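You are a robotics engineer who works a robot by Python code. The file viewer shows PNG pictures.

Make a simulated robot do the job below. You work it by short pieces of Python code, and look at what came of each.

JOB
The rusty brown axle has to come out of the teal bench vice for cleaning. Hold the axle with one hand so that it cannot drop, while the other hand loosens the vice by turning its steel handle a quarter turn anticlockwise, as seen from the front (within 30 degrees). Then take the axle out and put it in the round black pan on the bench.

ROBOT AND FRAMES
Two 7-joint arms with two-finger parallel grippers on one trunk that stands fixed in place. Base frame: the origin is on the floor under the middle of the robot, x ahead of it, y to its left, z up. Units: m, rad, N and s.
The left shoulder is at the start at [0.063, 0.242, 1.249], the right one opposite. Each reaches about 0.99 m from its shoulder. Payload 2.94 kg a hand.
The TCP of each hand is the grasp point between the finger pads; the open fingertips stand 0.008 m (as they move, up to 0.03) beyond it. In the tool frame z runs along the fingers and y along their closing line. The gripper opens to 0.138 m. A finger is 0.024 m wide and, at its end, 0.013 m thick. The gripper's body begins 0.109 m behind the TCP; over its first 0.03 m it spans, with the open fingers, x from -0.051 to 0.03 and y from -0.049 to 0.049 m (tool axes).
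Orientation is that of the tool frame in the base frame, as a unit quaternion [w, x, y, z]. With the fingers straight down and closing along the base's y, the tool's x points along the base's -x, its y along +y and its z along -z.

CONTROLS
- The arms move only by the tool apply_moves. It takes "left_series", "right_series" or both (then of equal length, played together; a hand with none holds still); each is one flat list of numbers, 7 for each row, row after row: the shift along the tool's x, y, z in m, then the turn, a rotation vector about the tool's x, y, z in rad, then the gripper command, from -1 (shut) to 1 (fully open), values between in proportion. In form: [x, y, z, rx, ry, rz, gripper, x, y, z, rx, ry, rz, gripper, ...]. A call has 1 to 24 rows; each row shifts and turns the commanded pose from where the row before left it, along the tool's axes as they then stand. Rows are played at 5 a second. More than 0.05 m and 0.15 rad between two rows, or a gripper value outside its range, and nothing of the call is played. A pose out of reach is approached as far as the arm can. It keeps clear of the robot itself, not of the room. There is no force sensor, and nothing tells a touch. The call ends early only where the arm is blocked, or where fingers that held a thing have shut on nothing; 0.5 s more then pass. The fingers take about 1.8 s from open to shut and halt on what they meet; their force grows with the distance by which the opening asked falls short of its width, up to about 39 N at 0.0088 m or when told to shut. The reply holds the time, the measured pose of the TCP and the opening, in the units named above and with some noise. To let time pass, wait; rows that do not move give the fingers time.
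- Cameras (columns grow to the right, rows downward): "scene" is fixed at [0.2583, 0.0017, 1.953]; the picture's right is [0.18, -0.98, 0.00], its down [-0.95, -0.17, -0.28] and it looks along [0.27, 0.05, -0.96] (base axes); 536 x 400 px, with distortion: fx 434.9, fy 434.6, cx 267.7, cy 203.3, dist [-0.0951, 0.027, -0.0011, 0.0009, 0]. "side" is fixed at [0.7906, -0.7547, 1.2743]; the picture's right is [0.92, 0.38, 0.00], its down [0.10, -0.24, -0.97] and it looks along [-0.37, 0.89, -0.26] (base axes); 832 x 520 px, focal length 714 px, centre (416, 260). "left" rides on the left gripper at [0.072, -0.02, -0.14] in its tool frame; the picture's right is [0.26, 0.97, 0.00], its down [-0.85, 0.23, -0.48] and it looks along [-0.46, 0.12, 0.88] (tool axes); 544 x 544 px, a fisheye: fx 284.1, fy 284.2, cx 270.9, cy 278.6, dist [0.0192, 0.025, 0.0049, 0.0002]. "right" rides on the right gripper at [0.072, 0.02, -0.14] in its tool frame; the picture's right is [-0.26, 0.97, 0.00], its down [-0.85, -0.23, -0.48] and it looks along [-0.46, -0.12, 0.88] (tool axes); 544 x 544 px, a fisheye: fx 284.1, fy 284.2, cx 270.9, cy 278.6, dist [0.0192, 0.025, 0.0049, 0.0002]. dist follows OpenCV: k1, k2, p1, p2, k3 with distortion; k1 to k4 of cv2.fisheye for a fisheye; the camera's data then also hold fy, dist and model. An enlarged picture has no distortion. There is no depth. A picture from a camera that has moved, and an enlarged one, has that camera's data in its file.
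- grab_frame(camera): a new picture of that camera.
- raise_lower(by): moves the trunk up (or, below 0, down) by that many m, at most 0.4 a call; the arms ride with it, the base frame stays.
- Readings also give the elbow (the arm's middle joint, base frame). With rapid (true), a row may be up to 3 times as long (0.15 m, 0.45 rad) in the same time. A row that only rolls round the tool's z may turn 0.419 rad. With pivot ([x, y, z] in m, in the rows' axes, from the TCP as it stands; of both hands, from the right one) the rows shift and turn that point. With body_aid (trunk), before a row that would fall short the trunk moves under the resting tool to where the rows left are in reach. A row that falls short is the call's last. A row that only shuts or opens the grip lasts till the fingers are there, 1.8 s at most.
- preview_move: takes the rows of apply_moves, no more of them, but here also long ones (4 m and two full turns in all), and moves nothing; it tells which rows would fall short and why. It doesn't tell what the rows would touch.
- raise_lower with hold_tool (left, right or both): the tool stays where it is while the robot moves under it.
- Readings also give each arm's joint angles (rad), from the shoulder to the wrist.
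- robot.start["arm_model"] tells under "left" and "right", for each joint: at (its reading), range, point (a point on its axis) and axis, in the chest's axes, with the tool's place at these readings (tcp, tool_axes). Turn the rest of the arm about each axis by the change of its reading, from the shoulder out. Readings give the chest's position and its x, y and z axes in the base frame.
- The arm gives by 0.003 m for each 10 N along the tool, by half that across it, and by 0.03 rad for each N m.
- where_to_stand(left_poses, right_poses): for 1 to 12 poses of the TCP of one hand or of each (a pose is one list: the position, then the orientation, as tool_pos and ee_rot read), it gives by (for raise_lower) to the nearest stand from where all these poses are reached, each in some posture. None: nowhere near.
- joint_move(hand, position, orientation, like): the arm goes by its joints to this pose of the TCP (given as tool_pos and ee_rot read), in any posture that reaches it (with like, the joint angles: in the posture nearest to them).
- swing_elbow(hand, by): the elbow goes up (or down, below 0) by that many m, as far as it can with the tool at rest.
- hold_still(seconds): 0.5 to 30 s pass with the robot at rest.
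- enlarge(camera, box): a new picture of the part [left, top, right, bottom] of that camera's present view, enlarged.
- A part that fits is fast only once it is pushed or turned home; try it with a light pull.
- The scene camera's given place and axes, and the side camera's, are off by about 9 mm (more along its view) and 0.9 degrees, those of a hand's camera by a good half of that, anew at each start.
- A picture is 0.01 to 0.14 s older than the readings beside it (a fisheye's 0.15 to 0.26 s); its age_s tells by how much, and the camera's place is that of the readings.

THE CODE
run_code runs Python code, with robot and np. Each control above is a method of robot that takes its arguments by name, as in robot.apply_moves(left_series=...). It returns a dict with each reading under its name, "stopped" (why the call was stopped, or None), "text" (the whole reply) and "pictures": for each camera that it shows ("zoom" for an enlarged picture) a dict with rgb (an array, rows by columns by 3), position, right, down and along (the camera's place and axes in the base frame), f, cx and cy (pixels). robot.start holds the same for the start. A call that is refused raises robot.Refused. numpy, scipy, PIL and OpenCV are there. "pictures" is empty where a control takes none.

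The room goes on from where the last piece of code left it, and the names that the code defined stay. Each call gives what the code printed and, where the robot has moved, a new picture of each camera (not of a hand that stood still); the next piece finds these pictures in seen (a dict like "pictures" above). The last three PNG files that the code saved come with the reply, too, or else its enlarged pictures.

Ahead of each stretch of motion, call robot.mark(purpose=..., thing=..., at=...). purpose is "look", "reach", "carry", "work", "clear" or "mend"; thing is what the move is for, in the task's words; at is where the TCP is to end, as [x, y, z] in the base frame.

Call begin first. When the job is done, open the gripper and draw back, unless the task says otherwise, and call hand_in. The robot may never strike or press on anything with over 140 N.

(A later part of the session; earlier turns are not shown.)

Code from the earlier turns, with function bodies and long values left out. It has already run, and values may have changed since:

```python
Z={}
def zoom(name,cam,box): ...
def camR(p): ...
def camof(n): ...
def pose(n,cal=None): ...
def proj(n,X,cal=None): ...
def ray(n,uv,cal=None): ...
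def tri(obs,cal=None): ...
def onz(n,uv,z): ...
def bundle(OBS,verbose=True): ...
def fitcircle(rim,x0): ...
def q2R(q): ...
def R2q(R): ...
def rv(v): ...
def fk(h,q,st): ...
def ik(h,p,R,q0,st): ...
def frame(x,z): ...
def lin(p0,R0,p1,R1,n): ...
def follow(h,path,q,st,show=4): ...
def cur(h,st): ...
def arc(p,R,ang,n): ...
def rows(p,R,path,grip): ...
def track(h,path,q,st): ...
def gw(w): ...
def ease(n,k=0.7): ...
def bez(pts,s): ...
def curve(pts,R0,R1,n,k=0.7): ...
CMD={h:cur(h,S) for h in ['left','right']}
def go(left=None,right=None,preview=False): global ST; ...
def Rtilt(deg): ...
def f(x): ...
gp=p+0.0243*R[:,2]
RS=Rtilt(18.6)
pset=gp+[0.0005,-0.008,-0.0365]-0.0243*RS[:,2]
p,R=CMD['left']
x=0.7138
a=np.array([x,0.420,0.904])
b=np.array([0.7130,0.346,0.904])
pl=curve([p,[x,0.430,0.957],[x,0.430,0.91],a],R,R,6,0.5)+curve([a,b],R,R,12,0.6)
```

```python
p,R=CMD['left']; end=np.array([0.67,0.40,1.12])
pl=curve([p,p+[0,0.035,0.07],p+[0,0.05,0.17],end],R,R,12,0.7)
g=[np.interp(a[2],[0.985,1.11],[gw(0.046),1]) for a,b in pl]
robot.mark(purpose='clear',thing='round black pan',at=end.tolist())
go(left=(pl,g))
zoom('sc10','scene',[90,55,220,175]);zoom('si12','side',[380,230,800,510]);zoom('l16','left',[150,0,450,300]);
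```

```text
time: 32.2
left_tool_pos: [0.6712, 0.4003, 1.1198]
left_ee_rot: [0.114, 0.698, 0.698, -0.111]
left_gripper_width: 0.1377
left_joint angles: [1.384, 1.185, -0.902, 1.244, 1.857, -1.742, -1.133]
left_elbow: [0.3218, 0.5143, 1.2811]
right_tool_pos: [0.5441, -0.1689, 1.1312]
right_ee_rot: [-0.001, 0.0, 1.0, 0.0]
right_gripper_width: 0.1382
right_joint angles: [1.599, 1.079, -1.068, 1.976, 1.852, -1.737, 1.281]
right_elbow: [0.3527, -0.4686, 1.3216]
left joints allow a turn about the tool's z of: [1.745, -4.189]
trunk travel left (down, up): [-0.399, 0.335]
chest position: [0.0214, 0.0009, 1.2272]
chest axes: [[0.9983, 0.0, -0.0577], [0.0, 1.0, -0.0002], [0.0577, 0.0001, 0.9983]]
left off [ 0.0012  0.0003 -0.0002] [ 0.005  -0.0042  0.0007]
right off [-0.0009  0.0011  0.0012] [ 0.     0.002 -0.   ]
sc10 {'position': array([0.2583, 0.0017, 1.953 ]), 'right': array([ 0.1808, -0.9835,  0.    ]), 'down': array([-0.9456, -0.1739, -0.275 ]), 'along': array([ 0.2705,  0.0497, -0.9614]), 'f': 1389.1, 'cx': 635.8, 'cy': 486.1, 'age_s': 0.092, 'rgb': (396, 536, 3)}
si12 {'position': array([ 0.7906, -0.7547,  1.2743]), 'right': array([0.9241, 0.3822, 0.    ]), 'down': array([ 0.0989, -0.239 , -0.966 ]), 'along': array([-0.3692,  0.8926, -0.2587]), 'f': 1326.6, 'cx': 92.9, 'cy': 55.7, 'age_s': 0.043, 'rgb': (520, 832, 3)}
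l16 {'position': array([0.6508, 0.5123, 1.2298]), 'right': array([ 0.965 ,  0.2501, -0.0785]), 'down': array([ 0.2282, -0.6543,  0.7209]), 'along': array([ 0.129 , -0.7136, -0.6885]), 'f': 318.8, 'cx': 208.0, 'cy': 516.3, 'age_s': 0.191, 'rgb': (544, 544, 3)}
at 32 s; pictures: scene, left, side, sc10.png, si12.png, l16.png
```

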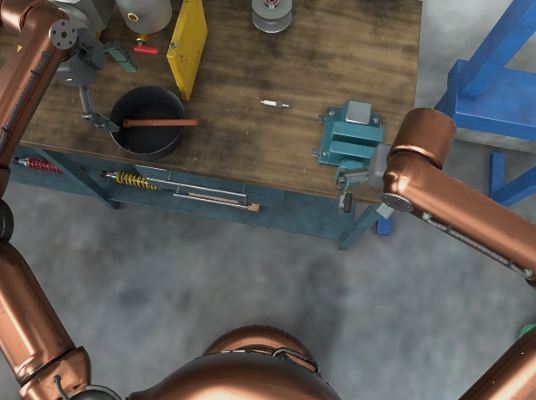

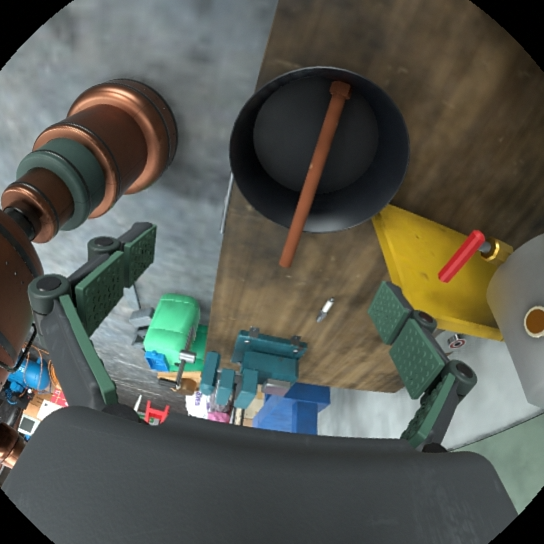

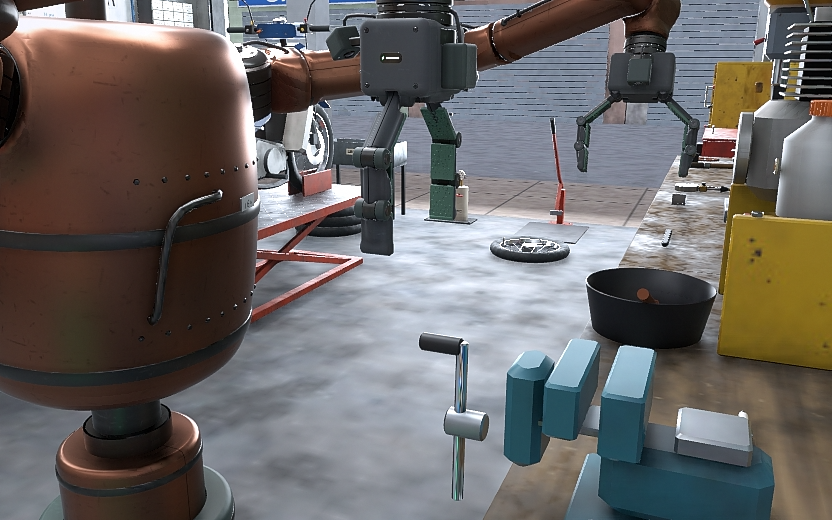

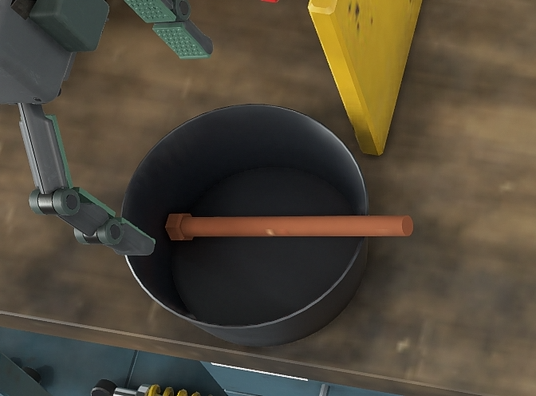

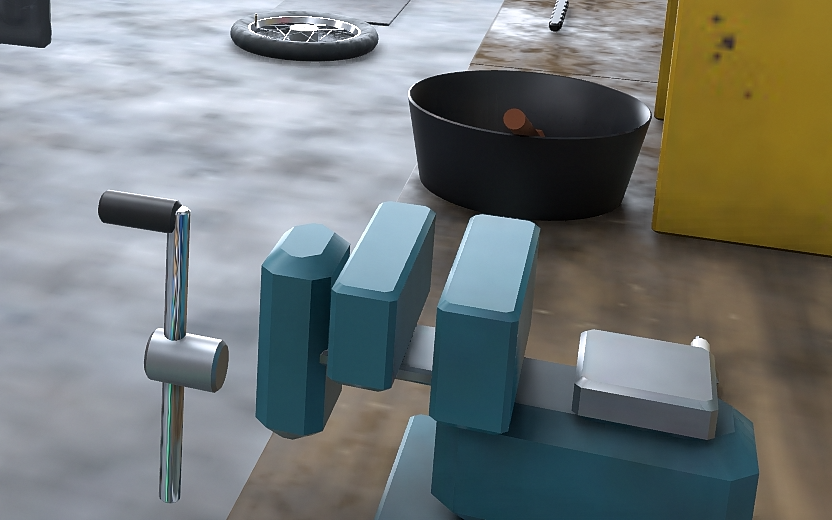

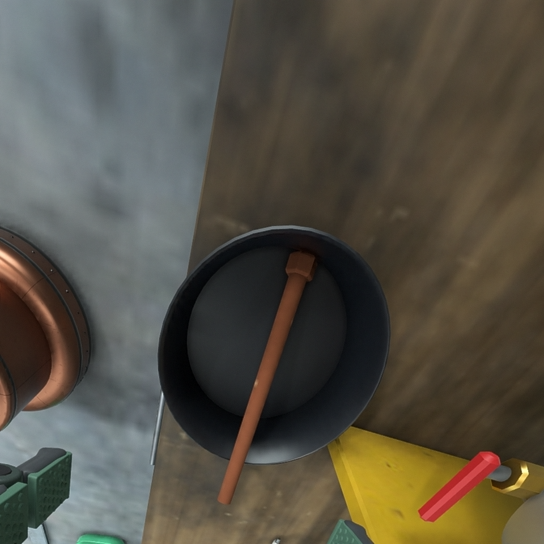

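Request:
hand_in()

```text
Handed in.
```

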